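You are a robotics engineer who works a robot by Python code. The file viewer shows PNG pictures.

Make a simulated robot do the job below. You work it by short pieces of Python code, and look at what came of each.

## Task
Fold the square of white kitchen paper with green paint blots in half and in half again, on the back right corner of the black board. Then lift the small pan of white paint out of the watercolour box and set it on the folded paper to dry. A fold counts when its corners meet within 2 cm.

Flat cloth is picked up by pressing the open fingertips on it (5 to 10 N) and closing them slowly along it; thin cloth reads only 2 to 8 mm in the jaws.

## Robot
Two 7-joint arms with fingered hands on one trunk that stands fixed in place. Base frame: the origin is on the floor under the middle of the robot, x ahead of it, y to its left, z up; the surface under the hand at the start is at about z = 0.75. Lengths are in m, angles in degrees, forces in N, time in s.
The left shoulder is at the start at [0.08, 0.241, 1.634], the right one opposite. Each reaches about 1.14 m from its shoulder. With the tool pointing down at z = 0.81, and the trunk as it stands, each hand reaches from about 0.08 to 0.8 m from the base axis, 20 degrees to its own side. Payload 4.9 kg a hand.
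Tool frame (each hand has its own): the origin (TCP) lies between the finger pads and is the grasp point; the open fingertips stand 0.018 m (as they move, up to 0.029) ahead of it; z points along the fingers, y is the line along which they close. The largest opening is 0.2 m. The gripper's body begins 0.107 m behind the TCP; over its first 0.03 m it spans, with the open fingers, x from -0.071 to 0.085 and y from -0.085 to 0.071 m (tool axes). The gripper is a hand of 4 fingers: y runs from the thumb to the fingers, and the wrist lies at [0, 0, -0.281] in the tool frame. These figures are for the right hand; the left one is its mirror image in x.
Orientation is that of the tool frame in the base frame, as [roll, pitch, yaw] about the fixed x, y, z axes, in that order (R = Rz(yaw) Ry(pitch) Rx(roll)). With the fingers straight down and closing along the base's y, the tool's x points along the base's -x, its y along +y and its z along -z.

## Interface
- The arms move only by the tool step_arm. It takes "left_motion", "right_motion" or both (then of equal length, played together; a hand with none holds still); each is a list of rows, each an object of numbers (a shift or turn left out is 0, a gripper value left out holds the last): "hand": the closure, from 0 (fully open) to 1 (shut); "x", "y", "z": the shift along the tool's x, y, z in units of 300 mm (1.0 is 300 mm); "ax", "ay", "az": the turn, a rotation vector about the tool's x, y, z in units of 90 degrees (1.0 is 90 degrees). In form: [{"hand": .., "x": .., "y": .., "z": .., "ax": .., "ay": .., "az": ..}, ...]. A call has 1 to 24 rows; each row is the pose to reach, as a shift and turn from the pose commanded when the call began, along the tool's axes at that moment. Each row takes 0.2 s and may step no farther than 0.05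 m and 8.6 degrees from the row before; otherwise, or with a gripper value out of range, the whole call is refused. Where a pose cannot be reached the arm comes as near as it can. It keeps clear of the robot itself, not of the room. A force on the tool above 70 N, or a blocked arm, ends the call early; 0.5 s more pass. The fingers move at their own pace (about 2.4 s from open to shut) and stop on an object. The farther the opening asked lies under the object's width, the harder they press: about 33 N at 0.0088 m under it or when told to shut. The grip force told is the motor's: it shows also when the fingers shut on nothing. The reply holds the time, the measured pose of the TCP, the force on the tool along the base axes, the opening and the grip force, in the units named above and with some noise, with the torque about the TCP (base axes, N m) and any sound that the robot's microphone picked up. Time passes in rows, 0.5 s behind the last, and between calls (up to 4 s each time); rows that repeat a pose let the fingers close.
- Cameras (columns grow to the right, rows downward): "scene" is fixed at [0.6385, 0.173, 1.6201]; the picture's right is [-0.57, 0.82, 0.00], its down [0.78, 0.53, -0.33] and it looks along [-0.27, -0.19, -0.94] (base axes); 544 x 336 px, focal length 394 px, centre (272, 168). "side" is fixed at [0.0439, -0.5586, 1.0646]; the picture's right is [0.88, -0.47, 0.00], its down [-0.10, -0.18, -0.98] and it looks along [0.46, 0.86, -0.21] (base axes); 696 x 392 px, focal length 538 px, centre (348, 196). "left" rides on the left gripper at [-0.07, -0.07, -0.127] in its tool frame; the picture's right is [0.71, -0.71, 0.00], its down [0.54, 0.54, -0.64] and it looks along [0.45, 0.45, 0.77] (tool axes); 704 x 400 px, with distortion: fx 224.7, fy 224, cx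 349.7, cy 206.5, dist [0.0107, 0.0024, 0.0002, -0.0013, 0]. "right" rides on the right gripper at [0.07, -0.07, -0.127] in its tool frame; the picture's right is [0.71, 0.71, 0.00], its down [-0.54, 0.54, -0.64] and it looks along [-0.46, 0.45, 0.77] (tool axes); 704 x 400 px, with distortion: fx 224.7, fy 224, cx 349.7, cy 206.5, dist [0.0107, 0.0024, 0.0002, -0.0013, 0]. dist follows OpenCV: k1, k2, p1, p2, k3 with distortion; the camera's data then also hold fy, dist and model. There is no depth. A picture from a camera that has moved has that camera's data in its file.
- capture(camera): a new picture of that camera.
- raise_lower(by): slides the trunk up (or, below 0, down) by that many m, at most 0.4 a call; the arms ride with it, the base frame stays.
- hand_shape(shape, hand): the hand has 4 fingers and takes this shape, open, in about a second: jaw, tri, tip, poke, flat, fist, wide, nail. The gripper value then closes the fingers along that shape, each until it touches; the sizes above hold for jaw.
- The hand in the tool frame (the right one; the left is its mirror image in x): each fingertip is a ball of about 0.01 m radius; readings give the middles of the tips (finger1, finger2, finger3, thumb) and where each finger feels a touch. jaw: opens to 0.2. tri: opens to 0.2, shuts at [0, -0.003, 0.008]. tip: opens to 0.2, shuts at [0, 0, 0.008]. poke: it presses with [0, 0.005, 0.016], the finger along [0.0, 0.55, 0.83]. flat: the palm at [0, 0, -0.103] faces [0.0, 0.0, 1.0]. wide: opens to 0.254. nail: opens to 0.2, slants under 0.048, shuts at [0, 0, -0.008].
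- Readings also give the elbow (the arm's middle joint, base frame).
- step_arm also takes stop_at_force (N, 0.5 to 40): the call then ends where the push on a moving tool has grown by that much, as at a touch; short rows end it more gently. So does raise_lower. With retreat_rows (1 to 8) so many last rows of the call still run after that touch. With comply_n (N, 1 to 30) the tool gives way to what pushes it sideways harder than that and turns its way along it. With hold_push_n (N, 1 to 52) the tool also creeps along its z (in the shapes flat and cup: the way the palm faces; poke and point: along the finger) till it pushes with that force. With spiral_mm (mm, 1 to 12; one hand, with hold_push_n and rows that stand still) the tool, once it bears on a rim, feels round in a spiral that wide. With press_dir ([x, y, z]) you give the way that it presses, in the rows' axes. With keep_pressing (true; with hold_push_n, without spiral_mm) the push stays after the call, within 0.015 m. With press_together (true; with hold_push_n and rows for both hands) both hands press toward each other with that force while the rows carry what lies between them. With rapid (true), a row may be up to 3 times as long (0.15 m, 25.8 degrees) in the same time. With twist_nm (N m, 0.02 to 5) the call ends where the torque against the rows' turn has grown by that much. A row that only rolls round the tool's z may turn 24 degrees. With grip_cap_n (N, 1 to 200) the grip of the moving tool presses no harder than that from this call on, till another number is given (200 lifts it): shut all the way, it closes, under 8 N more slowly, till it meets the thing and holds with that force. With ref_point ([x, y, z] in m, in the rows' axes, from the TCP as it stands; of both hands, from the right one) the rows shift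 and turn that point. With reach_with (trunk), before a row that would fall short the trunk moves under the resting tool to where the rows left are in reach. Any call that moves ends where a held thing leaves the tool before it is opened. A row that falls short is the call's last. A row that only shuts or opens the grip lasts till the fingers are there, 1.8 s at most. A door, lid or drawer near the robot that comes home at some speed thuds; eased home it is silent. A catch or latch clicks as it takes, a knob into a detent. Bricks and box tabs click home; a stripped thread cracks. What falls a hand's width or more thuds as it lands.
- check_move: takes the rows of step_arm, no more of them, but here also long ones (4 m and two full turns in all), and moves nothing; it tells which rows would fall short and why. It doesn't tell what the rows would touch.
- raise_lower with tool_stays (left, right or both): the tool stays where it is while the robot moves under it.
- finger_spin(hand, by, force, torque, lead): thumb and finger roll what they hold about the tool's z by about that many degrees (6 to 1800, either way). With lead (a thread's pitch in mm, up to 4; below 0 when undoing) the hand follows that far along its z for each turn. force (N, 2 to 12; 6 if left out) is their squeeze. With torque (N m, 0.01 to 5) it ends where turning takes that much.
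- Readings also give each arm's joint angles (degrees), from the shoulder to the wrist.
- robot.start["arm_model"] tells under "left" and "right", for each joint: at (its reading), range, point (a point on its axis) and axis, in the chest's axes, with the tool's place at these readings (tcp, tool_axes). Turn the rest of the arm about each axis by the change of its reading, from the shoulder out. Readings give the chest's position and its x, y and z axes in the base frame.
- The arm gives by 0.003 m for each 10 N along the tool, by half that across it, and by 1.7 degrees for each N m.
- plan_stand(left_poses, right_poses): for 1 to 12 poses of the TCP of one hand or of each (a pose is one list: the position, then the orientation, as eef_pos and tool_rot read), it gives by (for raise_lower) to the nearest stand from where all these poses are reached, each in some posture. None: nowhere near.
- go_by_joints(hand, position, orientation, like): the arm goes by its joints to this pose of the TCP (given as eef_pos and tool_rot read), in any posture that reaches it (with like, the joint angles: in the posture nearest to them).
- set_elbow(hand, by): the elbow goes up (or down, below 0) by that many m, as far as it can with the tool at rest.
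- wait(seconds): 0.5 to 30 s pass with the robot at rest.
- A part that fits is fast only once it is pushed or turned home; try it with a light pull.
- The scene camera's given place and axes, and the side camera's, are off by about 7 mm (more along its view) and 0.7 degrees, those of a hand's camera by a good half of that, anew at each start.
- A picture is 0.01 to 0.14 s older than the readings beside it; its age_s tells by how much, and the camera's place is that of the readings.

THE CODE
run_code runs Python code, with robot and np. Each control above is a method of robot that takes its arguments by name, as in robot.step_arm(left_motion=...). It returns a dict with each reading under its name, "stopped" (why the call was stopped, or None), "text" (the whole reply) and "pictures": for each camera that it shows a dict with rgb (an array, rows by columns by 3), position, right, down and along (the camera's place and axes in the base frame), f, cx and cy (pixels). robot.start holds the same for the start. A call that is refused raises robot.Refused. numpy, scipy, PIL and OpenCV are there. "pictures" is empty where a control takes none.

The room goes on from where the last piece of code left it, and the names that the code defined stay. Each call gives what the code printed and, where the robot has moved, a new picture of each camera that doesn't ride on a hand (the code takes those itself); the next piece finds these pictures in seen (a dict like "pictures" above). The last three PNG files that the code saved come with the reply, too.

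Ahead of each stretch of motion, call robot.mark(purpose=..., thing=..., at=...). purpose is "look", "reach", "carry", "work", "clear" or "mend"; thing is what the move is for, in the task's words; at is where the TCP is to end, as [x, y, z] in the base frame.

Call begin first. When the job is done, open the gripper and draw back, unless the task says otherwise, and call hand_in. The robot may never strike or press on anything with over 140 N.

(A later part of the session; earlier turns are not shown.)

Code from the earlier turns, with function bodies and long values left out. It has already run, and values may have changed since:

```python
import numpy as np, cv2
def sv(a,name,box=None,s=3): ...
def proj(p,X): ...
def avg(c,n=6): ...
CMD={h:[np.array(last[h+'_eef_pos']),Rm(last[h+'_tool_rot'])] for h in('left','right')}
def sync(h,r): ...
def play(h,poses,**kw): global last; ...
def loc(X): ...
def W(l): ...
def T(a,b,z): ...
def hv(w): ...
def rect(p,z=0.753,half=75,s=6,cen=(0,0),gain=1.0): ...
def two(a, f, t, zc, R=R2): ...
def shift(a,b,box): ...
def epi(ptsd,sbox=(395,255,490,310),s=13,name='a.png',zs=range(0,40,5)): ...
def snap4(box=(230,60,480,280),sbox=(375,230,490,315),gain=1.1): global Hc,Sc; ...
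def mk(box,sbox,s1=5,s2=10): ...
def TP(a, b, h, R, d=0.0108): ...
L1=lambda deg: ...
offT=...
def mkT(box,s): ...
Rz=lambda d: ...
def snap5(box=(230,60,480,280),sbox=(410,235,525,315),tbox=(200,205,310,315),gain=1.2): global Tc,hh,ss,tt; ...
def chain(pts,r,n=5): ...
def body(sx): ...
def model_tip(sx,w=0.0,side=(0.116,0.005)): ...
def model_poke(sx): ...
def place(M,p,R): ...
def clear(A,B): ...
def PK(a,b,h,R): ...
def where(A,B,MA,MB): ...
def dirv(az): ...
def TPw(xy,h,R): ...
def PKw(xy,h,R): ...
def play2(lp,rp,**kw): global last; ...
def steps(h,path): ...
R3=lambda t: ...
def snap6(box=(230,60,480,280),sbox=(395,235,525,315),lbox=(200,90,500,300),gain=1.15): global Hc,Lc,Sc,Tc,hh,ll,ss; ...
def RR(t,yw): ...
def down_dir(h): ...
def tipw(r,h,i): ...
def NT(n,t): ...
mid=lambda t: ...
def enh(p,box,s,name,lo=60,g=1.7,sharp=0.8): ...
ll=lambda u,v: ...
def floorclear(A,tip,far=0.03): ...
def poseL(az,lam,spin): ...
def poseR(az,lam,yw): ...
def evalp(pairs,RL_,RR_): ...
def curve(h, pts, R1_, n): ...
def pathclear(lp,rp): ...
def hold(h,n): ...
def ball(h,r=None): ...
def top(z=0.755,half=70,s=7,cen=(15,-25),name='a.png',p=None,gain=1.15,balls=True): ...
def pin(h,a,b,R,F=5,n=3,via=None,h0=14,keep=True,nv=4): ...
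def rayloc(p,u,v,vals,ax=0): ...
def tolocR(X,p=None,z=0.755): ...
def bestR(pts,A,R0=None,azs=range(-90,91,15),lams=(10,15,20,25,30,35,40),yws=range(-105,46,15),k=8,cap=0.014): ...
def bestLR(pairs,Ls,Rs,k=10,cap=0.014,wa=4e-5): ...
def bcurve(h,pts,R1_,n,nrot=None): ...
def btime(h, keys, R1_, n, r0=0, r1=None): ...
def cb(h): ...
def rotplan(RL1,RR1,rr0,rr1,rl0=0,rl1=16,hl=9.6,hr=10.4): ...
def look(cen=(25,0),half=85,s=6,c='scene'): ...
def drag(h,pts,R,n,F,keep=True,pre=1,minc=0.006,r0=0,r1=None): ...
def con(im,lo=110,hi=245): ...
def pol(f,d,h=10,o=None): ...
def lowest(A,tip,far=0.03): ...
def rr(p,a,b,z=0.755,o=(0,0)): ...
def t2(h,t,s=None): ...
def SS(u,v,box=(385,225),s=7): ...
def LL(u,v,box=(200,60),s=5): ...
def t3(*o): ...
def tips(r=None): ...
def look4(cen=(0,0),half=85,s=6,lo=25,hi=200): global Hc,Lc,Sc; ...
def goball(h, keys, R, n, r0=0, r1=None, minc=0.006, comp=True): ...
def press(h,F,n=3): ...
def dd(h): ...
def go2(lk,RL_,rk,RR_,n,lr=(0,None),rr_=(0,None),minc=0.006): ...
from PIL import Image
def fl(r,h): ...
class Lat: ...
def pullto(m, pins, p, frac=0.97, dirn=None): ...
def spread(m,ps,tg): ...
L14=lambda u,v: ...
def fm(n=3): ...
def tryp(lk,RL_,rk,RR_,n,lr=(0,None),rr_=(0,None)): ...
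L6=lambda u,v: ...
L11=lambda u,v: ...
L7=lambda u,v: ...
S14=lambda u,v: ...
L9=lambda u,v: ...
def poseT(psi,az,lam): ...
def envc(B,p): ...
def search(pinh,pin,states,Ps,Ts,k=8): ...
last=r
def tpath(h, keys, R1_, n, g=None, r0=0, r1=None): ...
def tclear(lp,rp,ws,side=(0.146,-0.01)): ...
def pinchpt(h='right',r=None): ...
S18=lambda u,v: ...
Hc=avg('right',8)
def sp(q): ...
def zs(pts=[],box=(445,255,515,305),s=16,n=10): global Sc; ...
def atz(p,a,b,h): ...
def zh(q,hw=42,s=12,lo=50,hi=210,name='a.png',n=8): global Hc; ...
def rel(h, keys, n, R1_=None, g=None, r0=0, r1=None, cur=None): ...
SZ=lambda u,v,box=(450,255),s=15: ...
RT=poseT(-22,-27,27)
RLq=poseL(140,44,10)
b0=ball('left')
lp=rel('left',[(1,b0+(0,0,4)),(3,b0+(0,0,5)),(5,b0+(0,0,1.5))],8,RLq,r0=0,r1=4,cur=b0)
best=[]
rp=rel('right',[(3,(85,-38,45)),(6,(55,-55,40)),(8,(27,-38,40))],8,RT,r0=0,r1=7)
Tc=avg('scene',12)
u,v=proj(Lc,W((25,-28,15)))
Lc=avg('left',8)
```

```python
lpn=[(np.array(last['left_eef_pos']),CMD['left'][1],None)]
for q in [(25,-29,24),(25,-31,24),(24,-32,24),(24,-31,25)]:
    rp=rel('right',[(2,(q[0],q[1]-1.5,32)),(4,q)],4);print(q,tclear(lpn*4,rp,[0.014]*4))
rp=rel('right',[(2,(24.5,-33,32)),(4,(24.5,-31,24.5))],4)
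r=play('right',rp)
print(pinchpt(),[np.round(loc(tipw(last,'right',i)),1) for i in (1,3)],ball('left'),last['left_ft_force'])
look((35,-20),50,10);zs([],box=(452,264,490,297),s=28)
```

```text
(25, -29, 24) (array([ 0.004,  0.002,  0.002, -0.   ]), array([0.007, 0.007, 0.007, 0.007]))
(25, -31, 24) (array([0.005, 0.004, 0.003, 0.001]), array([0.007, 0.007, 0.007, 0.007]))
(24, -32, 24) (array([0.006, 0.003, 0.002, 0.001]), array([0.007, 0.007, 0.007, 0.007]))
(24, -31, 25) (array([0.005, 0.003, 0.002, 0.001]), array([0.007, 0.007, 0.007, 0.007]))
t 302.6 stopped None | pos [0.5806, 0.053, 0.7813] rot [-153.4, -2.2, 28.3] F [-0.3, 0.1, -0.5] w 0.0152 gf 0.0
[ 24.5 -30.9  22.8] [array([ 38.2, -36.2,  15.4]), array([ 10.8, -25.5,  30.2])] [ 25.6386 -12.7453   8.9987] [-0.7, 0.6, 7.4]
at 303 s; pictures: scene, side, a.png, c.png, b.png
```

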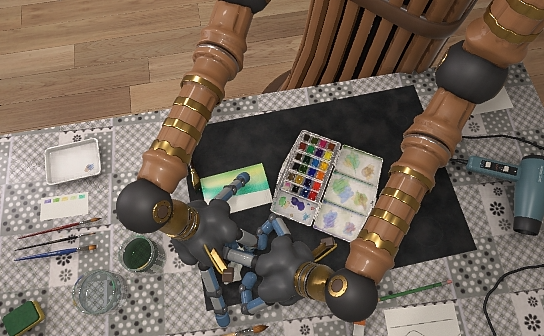

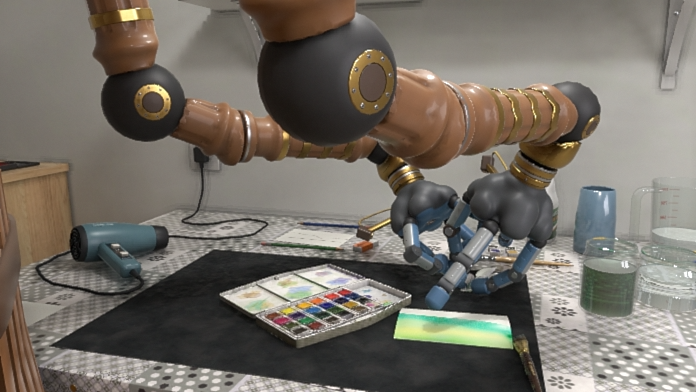

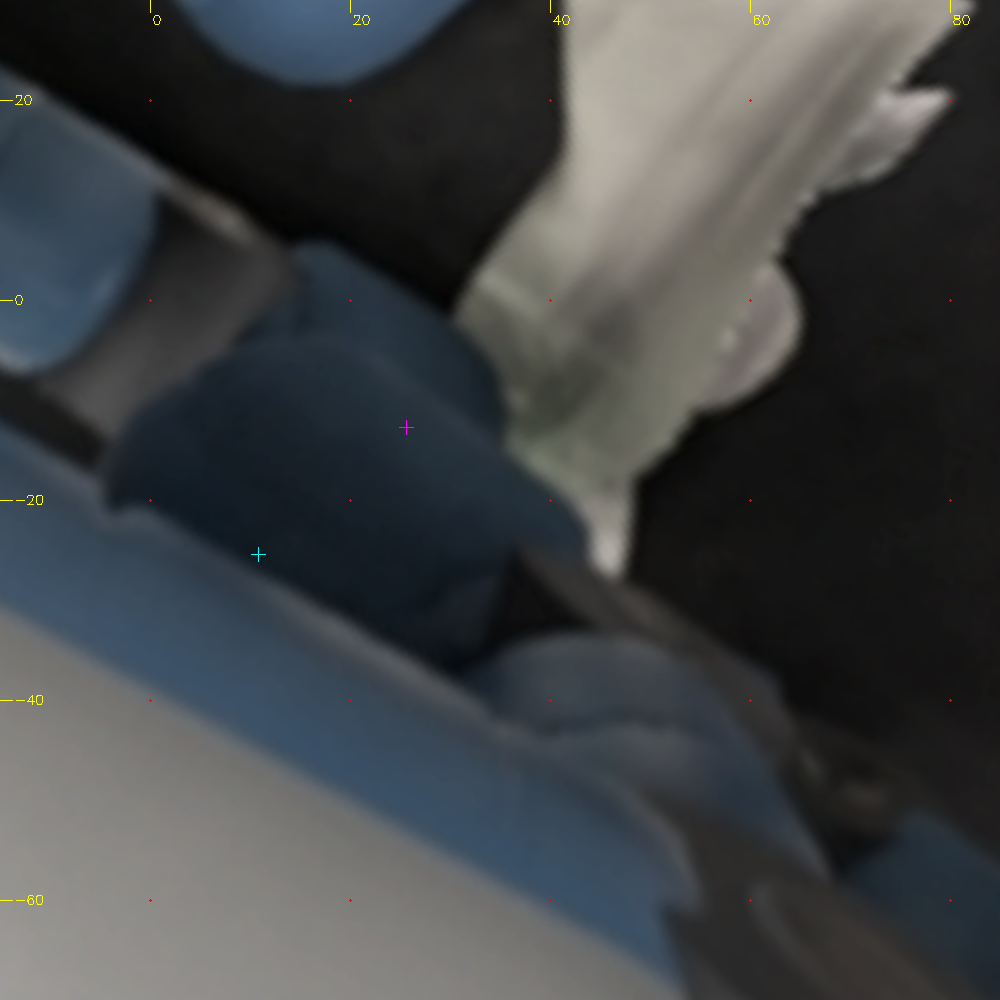

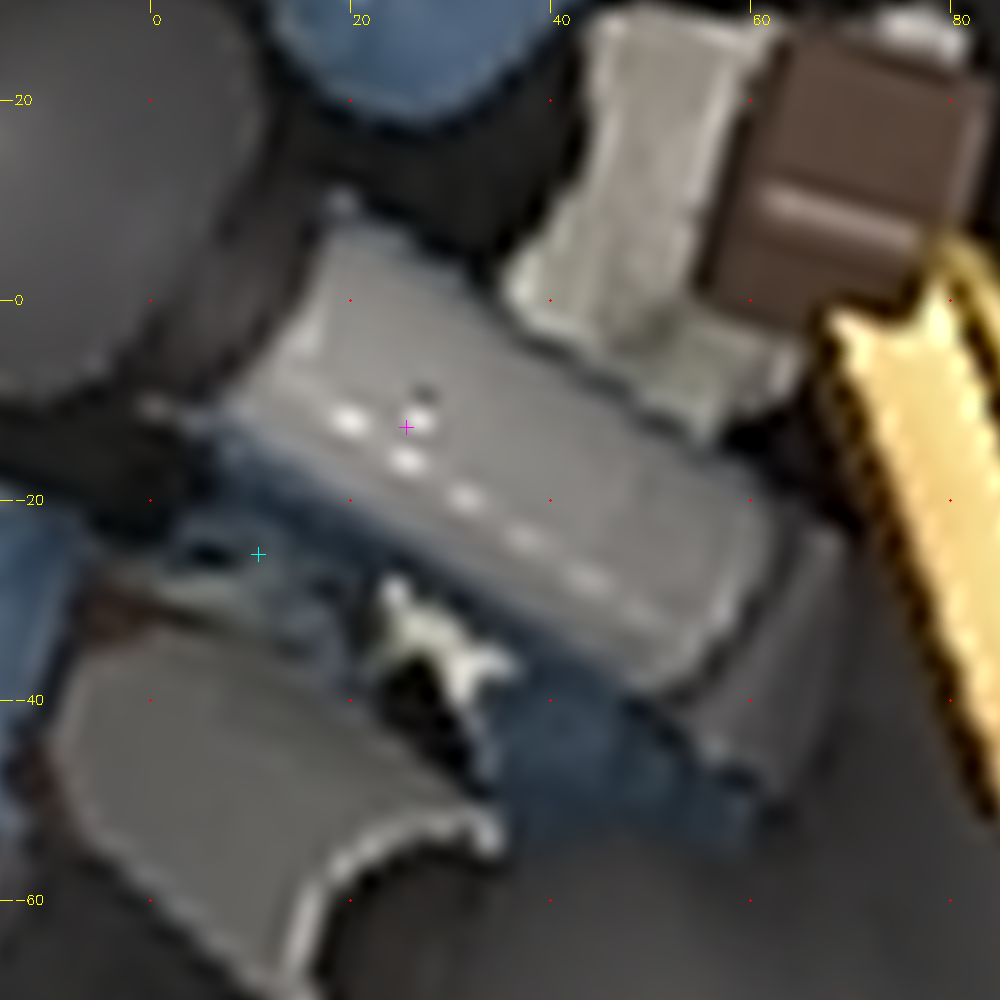

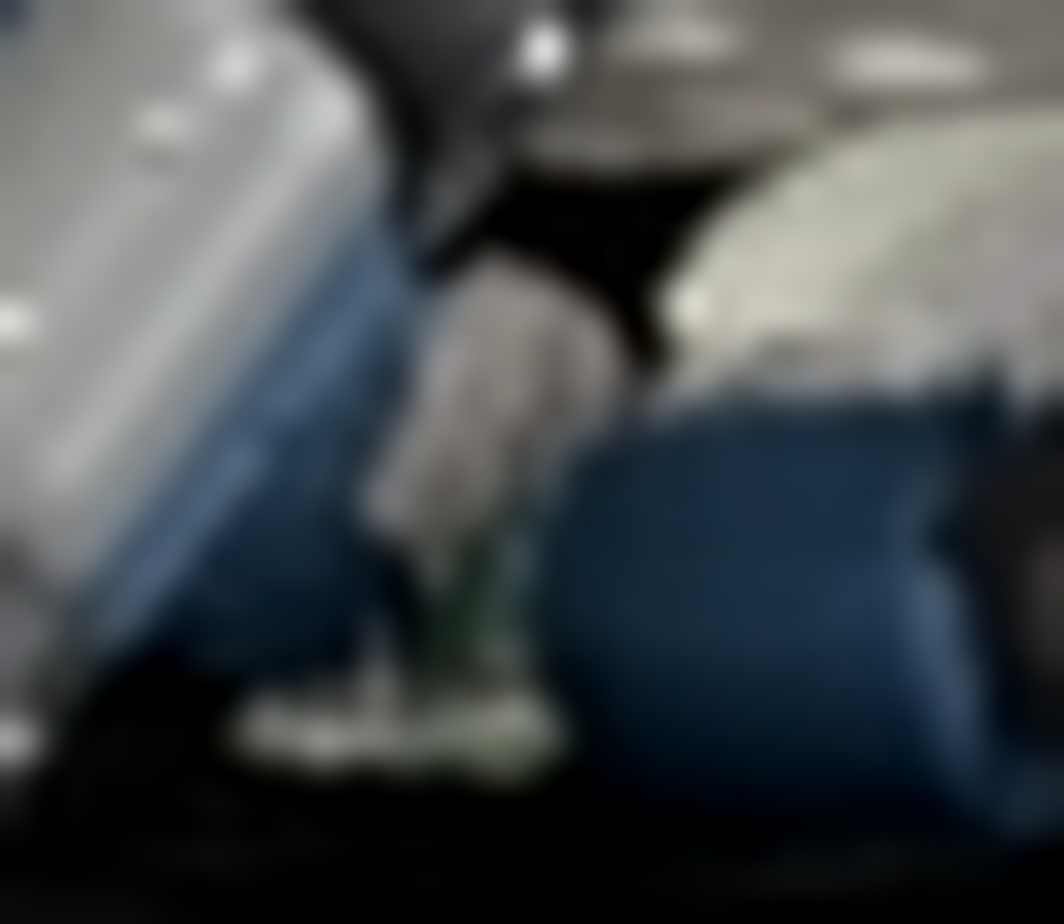

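```python
lpn=[(np.array(last['left_eef_pos']),CMD['left'][1],None)]
rp=rel('right',[(2,(26,-28,23.5))],5,g=1.0)
print(tclear(lpn*5,rp,[0.012,0.009,0.005,0,0]))
robot.mark(purpose='work',thing='kitchen paper',at=[float(x) for x in TP(50,-46,21,RT)])
r=play('right',rp,grip_cap_n=6)
print(pinchpt(),[np.round(loc(tipw(last,'right',i)),1) for i in (1,3)],ball('left'),last['left_ft_force'])
look((35,-20),50,10);zs([],box=(452,264,490,297),s=28)
```

```text
(array([-0.   , -0.002, -0.002, -0.003, -0.003]), array([0.007, 0.007, 0.007, 0.007, 0.007]))
t 304.2 stopped None | pos [0.5827, 0.0552, 0.7826] rot [-153.4, -2.2, 28.3] F [-1.1, -0.5, -0.4] w 0.0 gf 5.6
[ 25.5 -27.7  19.5] [array([ 31.5, -29.9,  15.2]), array([ 19.6, -25.5,  23.7])] [ 24.7583 -11.6538   8.5987] [-0.7, 0.2, 7.3]
at 304 s; pictures: scene, side, a.png, c.png, b.png
```

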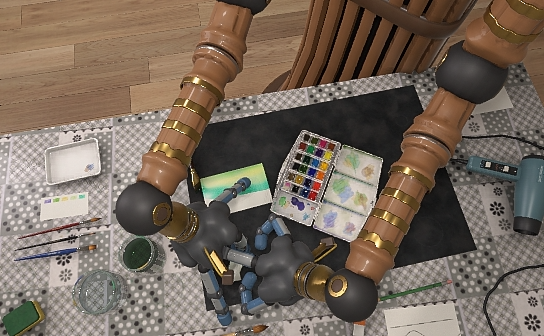

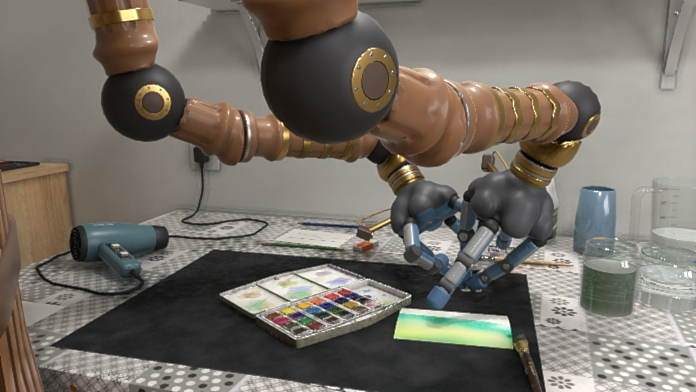

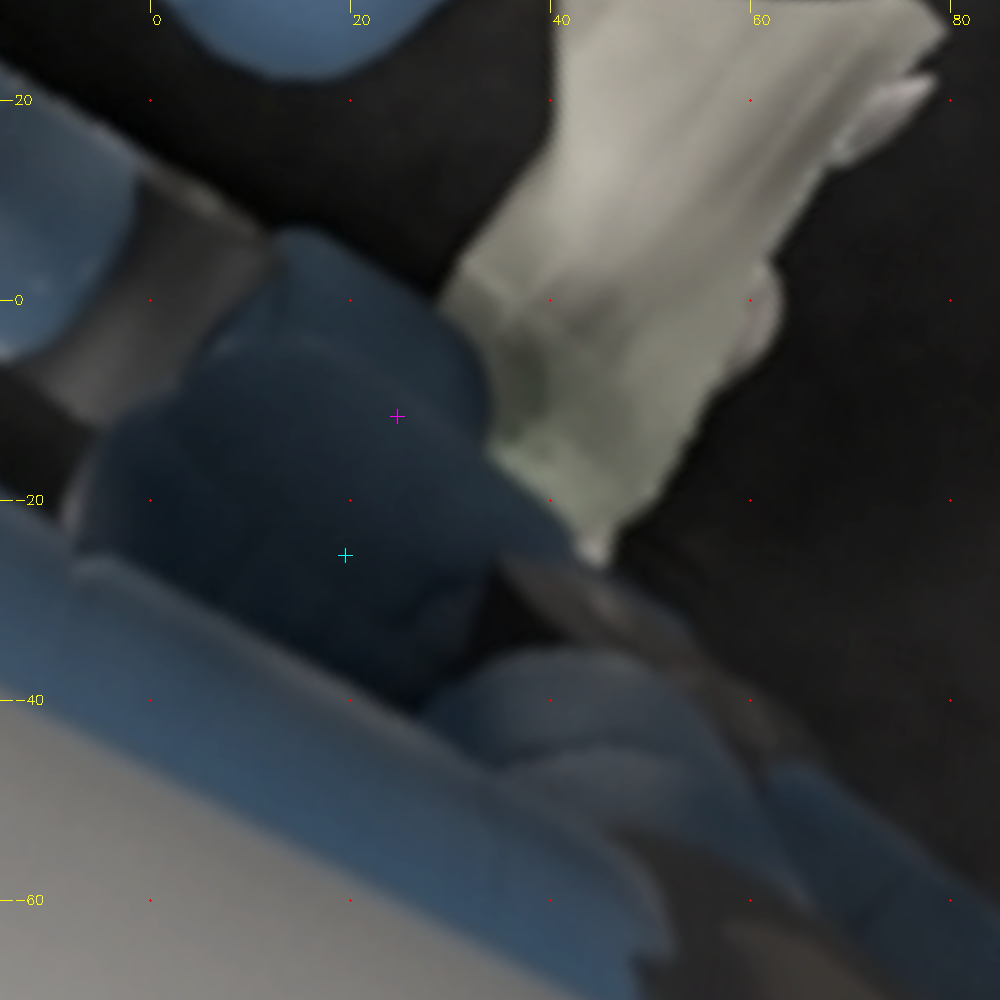

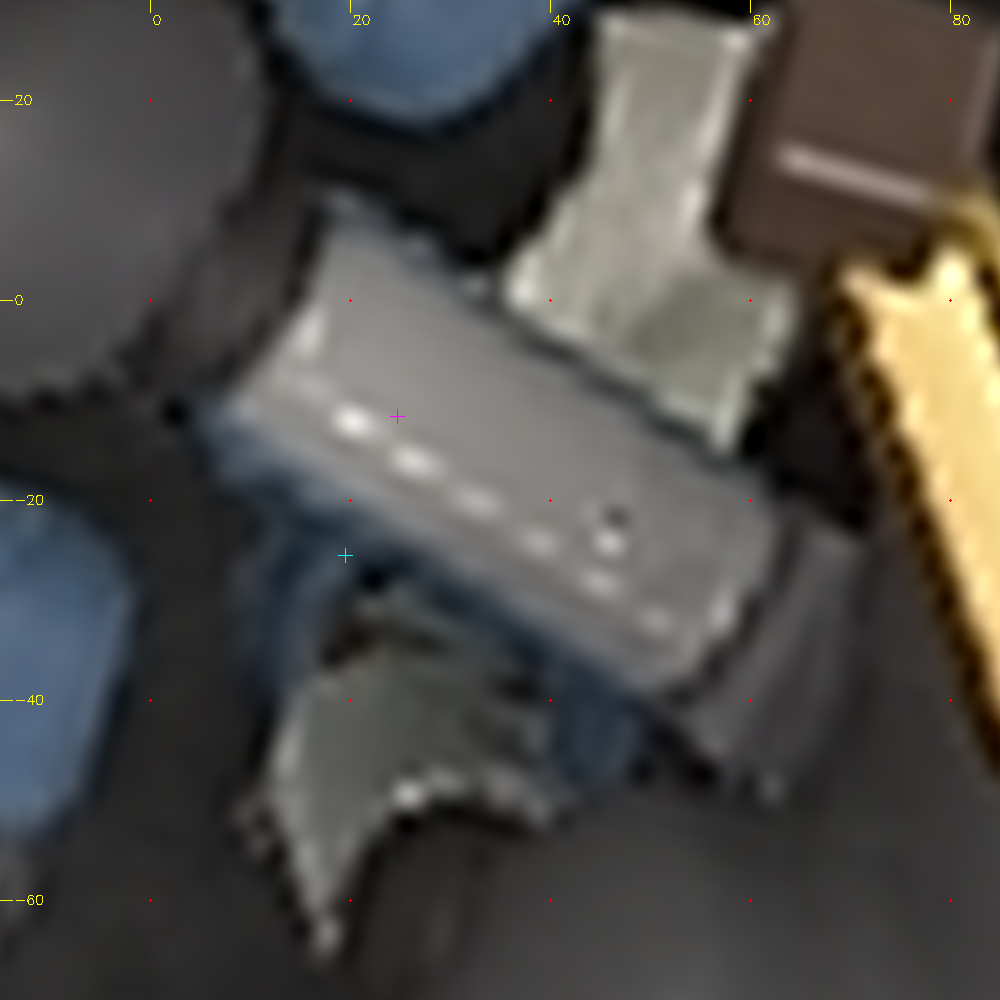

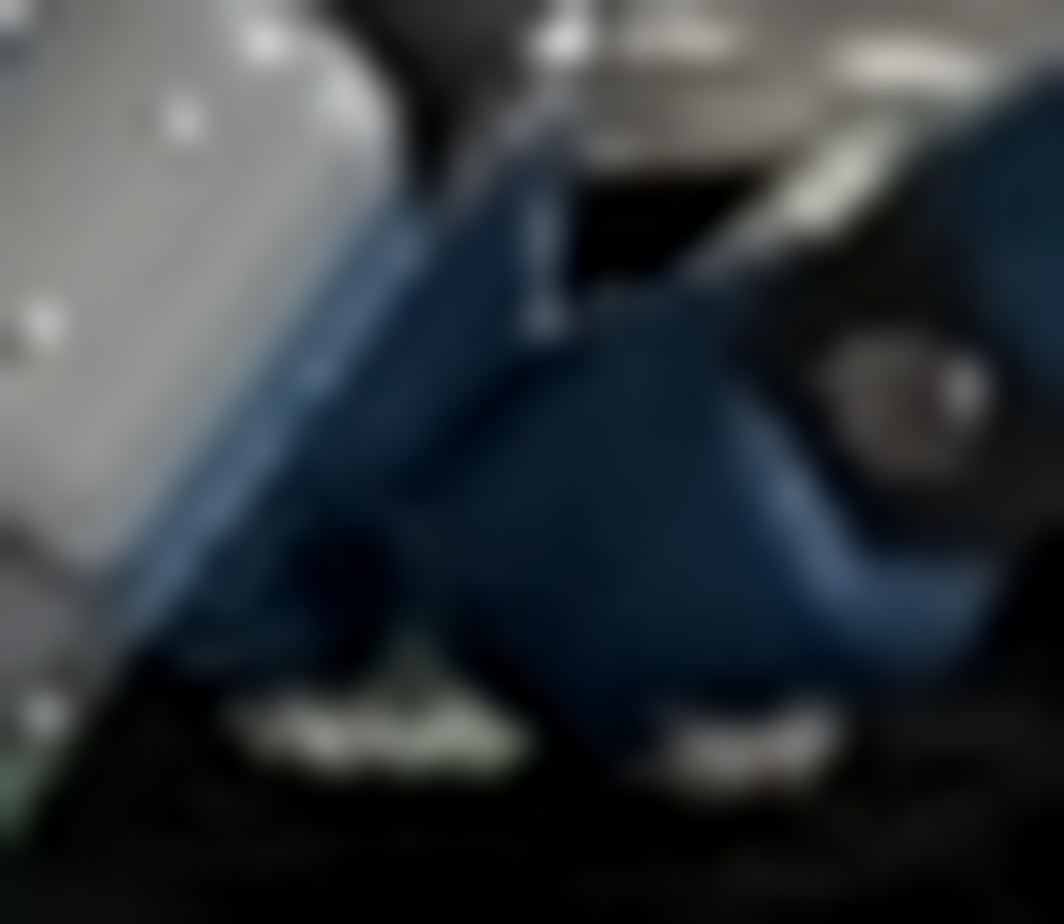

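```python
rp=rel('right',[(2,(33,-33,25)),(5,(48,-42,23))],5)
print(tclear(lpn*5,rp,[0]*5,side=(0.116,0.005)))
r=play('right',rp)
print(pinchpt(),[np.round(loc(tipw(last,'right',i)),1) for i in (1,3)],ball('left'),last['left_ft_force'])
look((40,-15),55,9);zs([],box=(450,260,505,300),s=20)
```

```text
(array([-0.001, -0.   ,  0.   ,  0.001,  0.001]), array([0.007, 0.007, 0.007, 0.007, 0.007]))
t 305.7 stopped None | pos [0.5909, 0.0286, 0.7869] rot [-153.4, -2.2, 28.3] F [0.0, -0.8, 0.1] w 0.0 gf 6.4
[ 48.7 -43.1  23.8] [array([ 54.7, -45.2,  19.5]), array([ 42.8, -40.9,  28. ])] [ 24.5038 -11.5182   8.9203] [0.7, 0.1, 6.9]
at 323 s; pictures: scene, side, a.png, c.png, b.png
```

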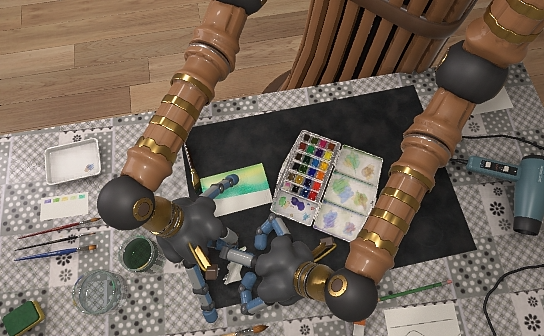

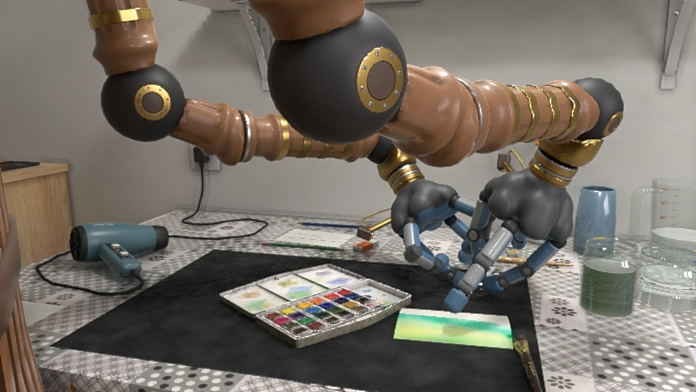

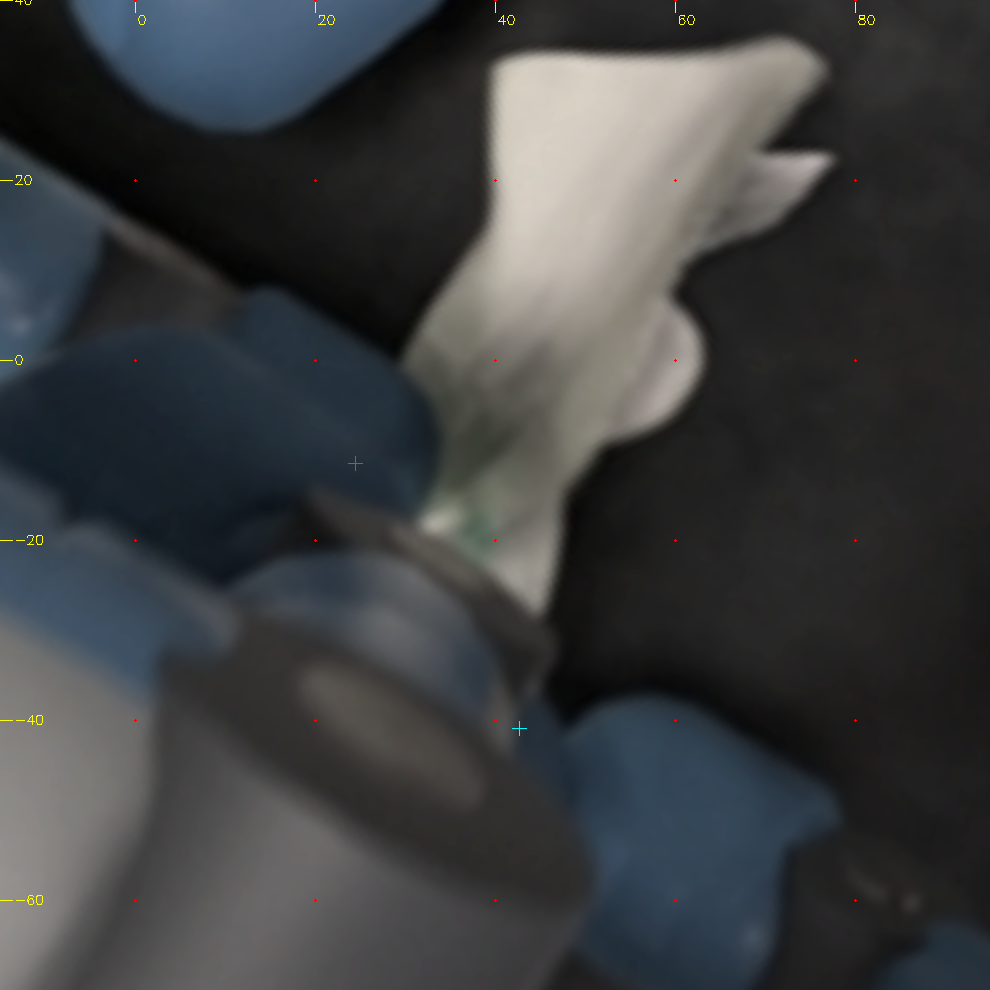

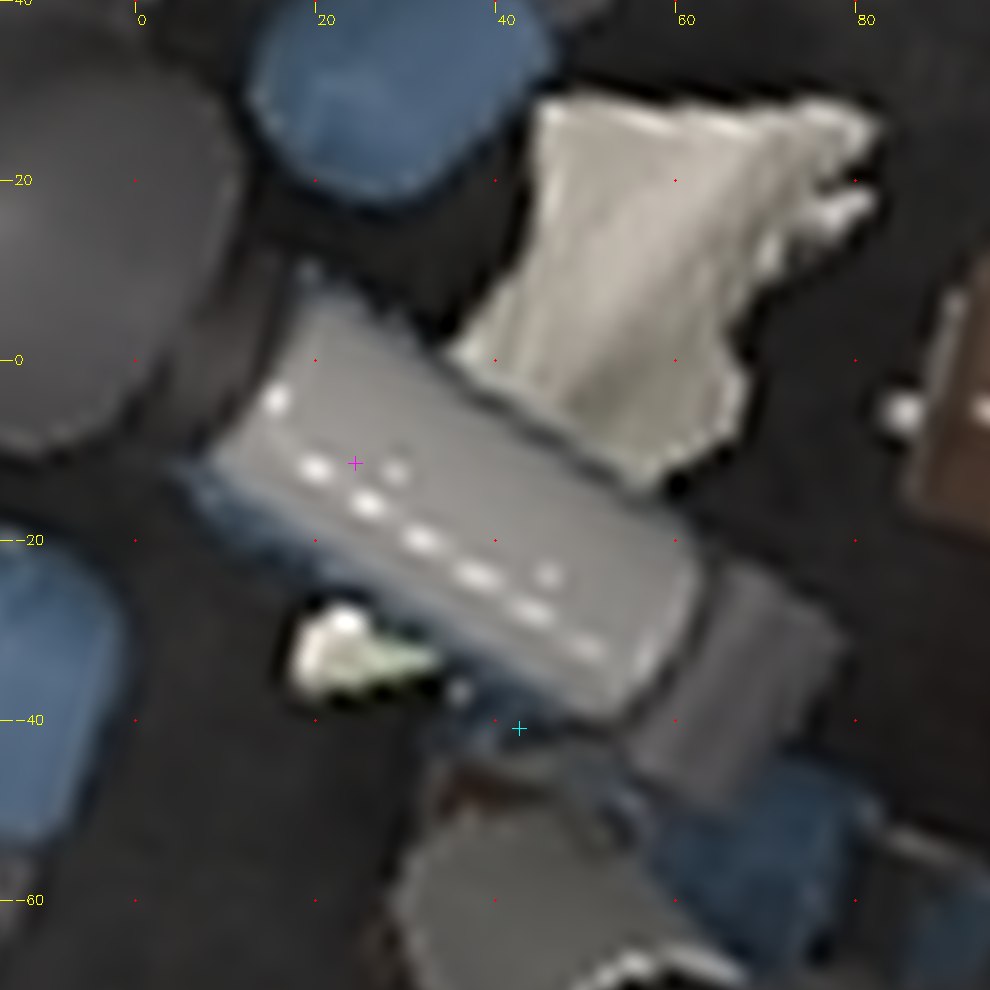

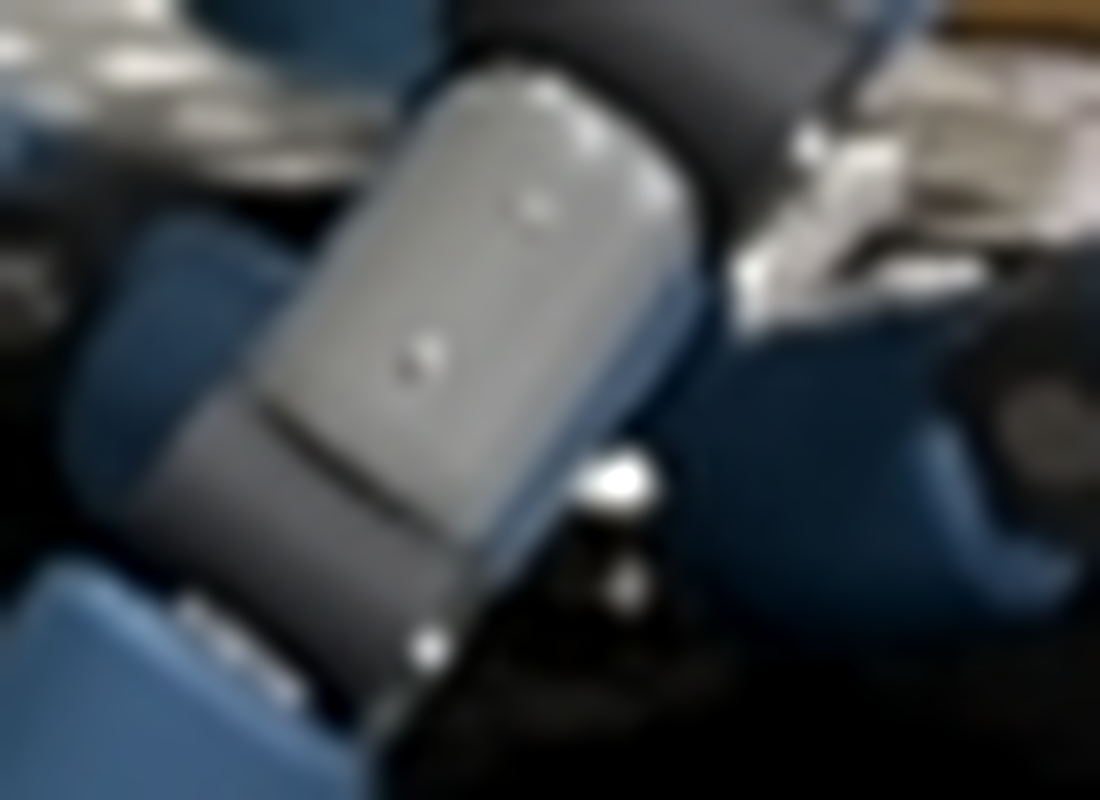

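```python
u,v=proj(Lc,W((35,-35,15)));print(u,v)
box=(int(u-60),int(v-50),int(u+60),int(v+50))
im=cv2.resize(con(Lc['rgb'],10,200)[box[1]:box[3],box[0]:box[2]],None,fx=9,fy=9,interpolation=cv2.INTER_CUBIC)
for q in [(48.7,-43,24),(24,-29,28),(18,-33,4),(47,-42,7),(24.5,-11.5,9)]:
    a,b=proj(Lc,W(q));c=(int((a-box[0]+.5)*9),int((b-box[1]+.5)*9));cv2.drawMarker(im,c,(255,0,0),0,10,1);cv2.putText(im,str(q),c,0,0.45,(255,255,0),1)
Image.fromarray(im).save('a.png')
print(last['text'][:900])
```

```text
321.1376556261768 185.3928023698355
t: 305.7
left_eef_pos: [0.5899, 0.0771, 0.7667]
left_tool_rot: [136.4, 6.8, 17.7]
left_ft_force: [0.7, 0.1, 6.9]
left_still pressing with: 7
left_torque: [-0.05, -0.06, -0.01]
left_grip_width: 0.0002
left_finger_force: 0.1
left_shape: poke
left_fingertips: [[-0.0329, 0.0003, -0.0385], [0.0001, 0.0343, -0.039], [0.0338, 0.0001, -0.0392], [0.0002, 0.0001, 0.0081]]
left_joint angles: [-11.9, 3.0, 16.1, 82.0, 43.4, -81.7, -79.2]
left_elbow: [0.1426, 0.2402, 1.0484]
right_eef_pos: [0.5909, 0.0286, 0.7869]
right_tool_rot: [-153.4, -2.2, 28.3]
right_ft_force: [0.0, -0.8, 0.1]
right_torque: [0.01, -0.01, 0.02]
right_grip_width: 0.0
right_finger_force: 6.4
right_shape: tip
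right_fingertips: [[0.1249, 0.0002, 0.003], [0.0003, 0.0096, 0.0124], [-0.1157, -0.0003, 0.0065], [0.0001, -0.0055, 0.0105]]
right_joint angles: [-28.8, 17.2, 18.3, 73.9, 20.8, -95.7, 73.7]
right_elbow: [0.2318, -0.1703, 1.0759
at 323 s; pictures: a.png
```

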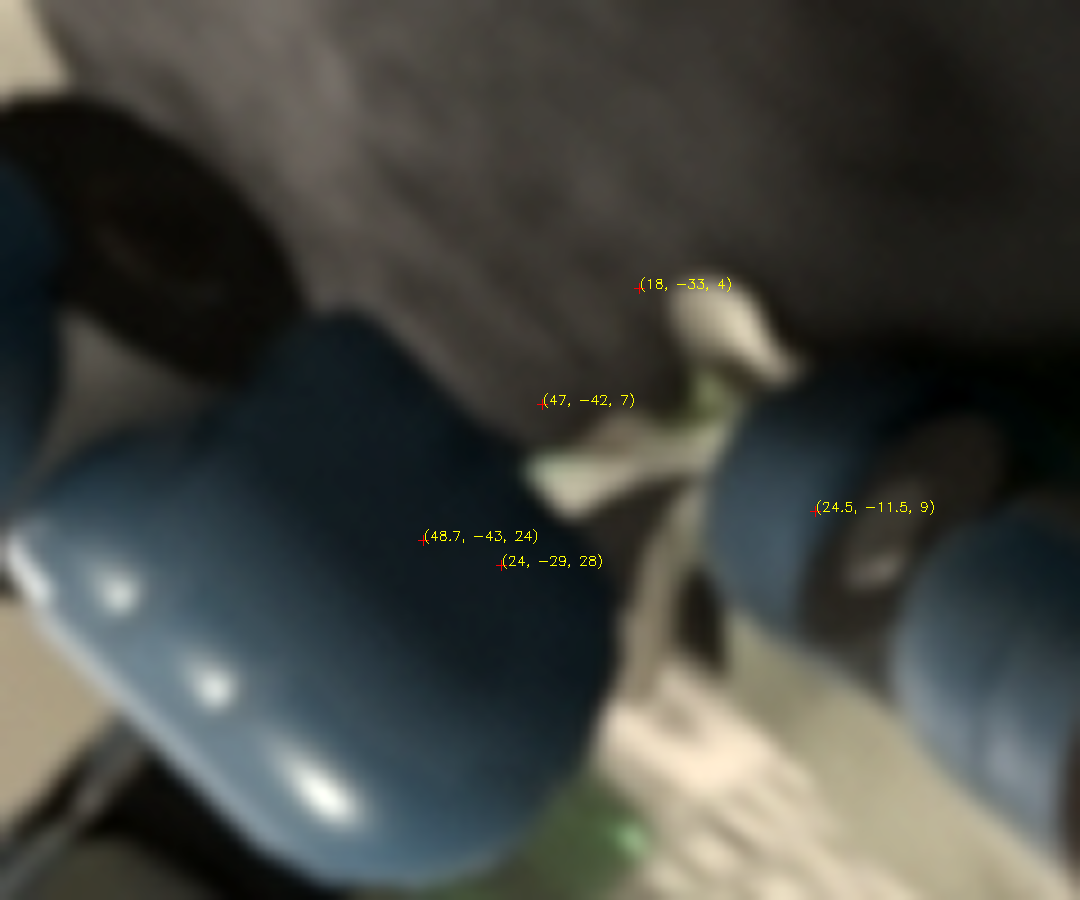

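```python
RT=poseT(-55,-52,32)
robot.mark(purpose='clear',thing='kitchen paper',at=[float(x) for x in TP(92,-22,44,RT)])
gf=lambda i: 1.0 if i<=2 else 0.92
rp=rel('right',[(2,(52,-45,21)),(4,(53,-45.5,23)),(6,(68,-51,32)),(10,(92,-22,44))],10,RT,g=gf,r0=5,r1=10)
c=tclear(lpn*10,rp,[0,0,.01,.016]+[0.016]*6);print(c,steps('right',rp))
```

```text
(array([0.002, 0.002, 0.002, 0.002, 0.003, 0.004, 0.001, 0.002, 0.008,
       0.016]), array([0.007, 0.007, 0.007, 0.007, 0.007, 0.007, 0.007, 0.007, 0.007,
       0.007])) (np.float64(0.013), np.float64(7.5))
at 323 s; pictures: none, as the robot has not moved
```

```python
rp=rel('right',[(2,(52,-45,21)),(4,(54,-46,23)),(6,(74,-54,31)),(8,(90,-44,39)),(10,(94,-24,44))],10,RT,g=gf,r0=5,r1=10)
c=tclear(lpn*10,rp,[0,0,.01,.016]+[0.016]*6);print(c,steps('right',rp))
assert c[0].min()>0.001 and c[1].min()>0.002
r=play('right',rp)
print(pinchpt(),ball('left'),last['left_ft_force'])
look((45,-10),55,9);zs([],box=(450,255,525,300),s=15,n=4)
```

```text
(array([0.001, 0.002, 0.002, 0.002, 0.005, 0.009, 0.009, 0.013, 0.017,
       0.018]), array([0.007, 0.007, 0.007, 0.007, 0.007, 0.007, 0.007, 0.007, 0.007,
       0.007])) (np.float64(0.013), np.float64(7.5))
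Traceback (most recent call last):
  File "code246", line 3, in <module>
    assert c[0].min()>0.001 and c[1].min()>0.002
           ^^^^^^^^^^^^^^^^^^^^^^^^^^^^^^^^^^^^^
AssertionError
at 323 s; pictures: none, as the robot has not moved
```

```python
r=play('right',rp)
print(pinchpt(),ball('left'),last['left_ft_force'])
look((45,-10),55,9);zs([],box=(450,255,525,300),s=15,n=4)
```

```text
t 327.5 stopped None | pos [0.6381, 0.0144, 0.8064] rot [-148.1, 1.5, -3.9] F [-0.4, 0.3, -0.4] w 0.0156 gf 0.0
[ 93.6 -22.5  48.3] [ 24.1813 -13.3337   8.6203] [-0.9, 0.8, 5.9]
at 328 s; pictures: scene, side, a.png, c.png, b.png
```

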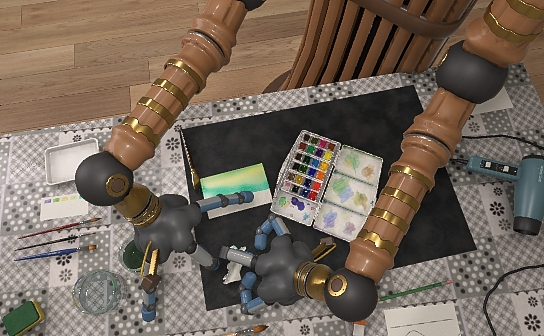

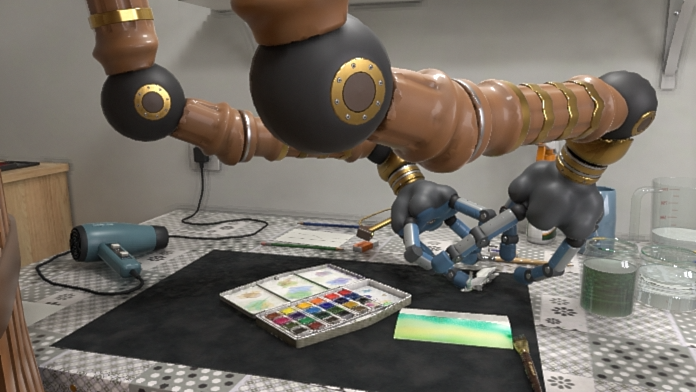

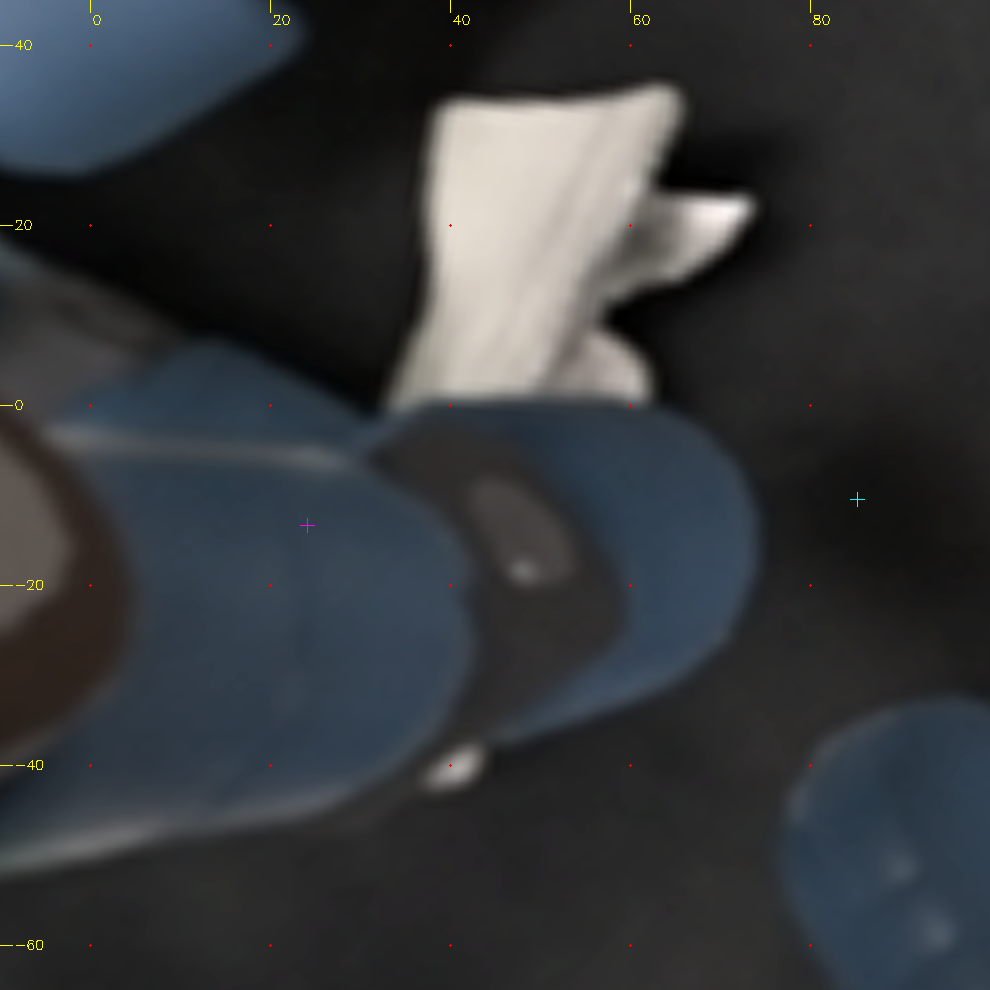

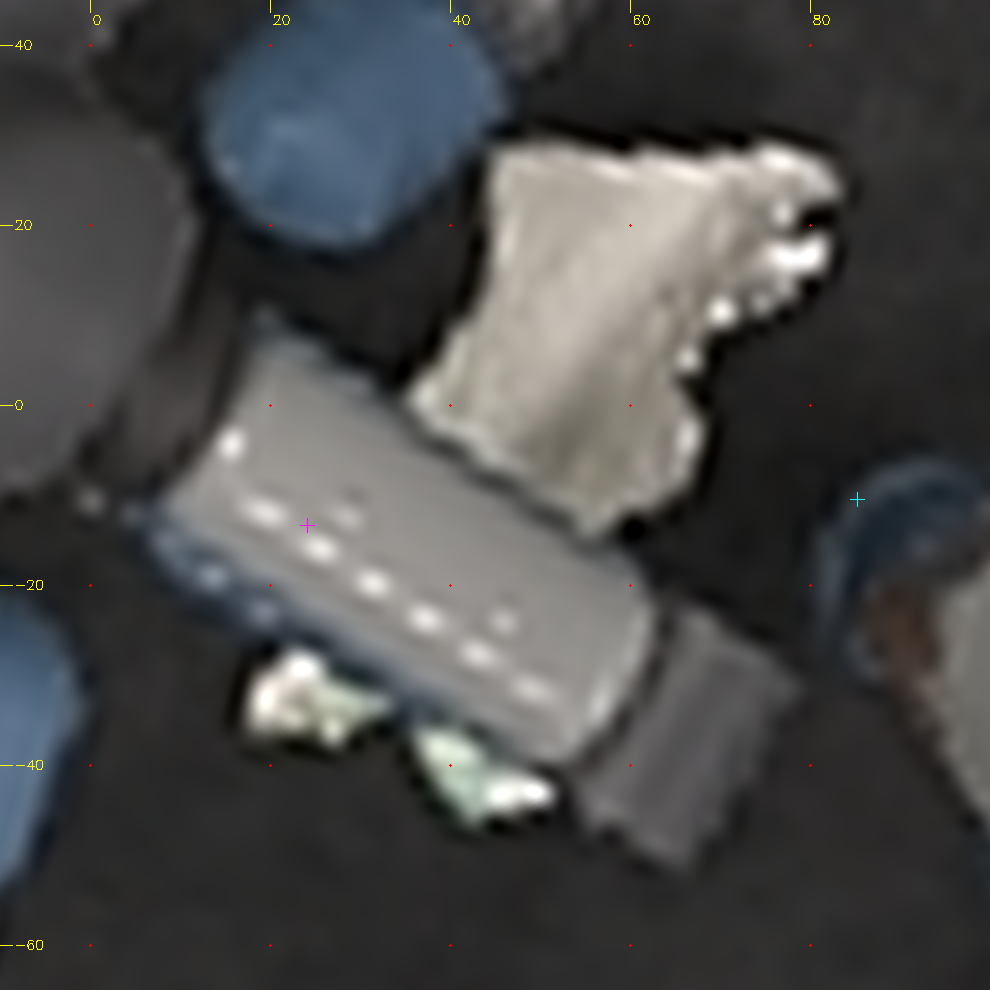

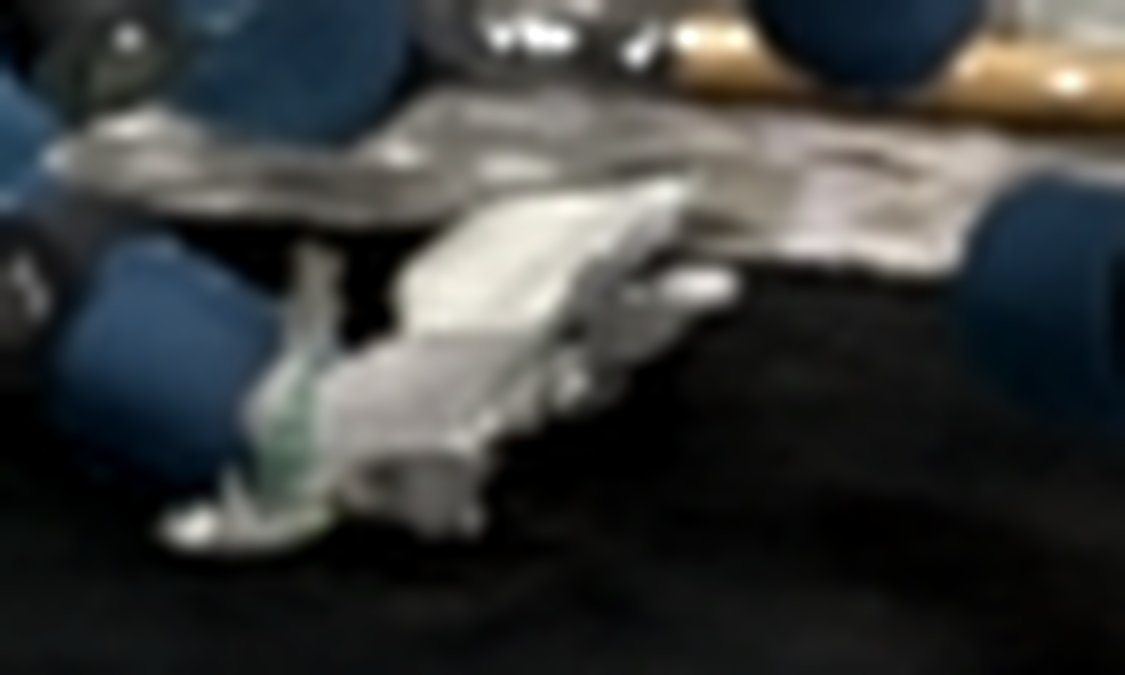

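```python
u,v=proj(Lc,W((35,-30,15)));lb=(int(u-50),int(v-45),int(u+50),int(v+55))
sv(con(Lc['rgb'],10,220),'a.png',lb,10)
print(lb)
zs([],box=(455,264,495,297),s=28,n=6)
print('Ctip',t3(rr(Tc,51,-43,o=offT),SZ(480,435)),'teal',t3(rr(Tc,43,-46,o=offT),SZ(390,455)),'B',t2((74,22),(82,17.5)),'A',t2((65,35),(82,25)),t2((62,24),(83,24)),'v1',t2((38,34),(45,28)))
print(loc(np.array(Hc['position'])),loc(np.array(Lc['position'])))
```

```text
(276, 143, 376, 243)
Ctip (array([ 47.3, -39.5,  16.3]), [0.0006, 0.0006]) teal (array([ 38.9, -42.7,  14.7]), [0.0012, 0.0012]) B (array([78.9, 20.5, 14.1]), [0.0007, 0.0007]) A (array([77.7, 29.9, 29.4]), [0.0016, 0.0016]) (array([77.3, 24.7, 30.7]), [0.003, 0.003]) v1 (array([42.8, 31.4, 11.2]), [0.0016, 0.0016])
[162.7226   8.5605 196.5   ] [-129.5475   12.8006   67.1   ]
at 328 s; pictures: a.png, b.png
```

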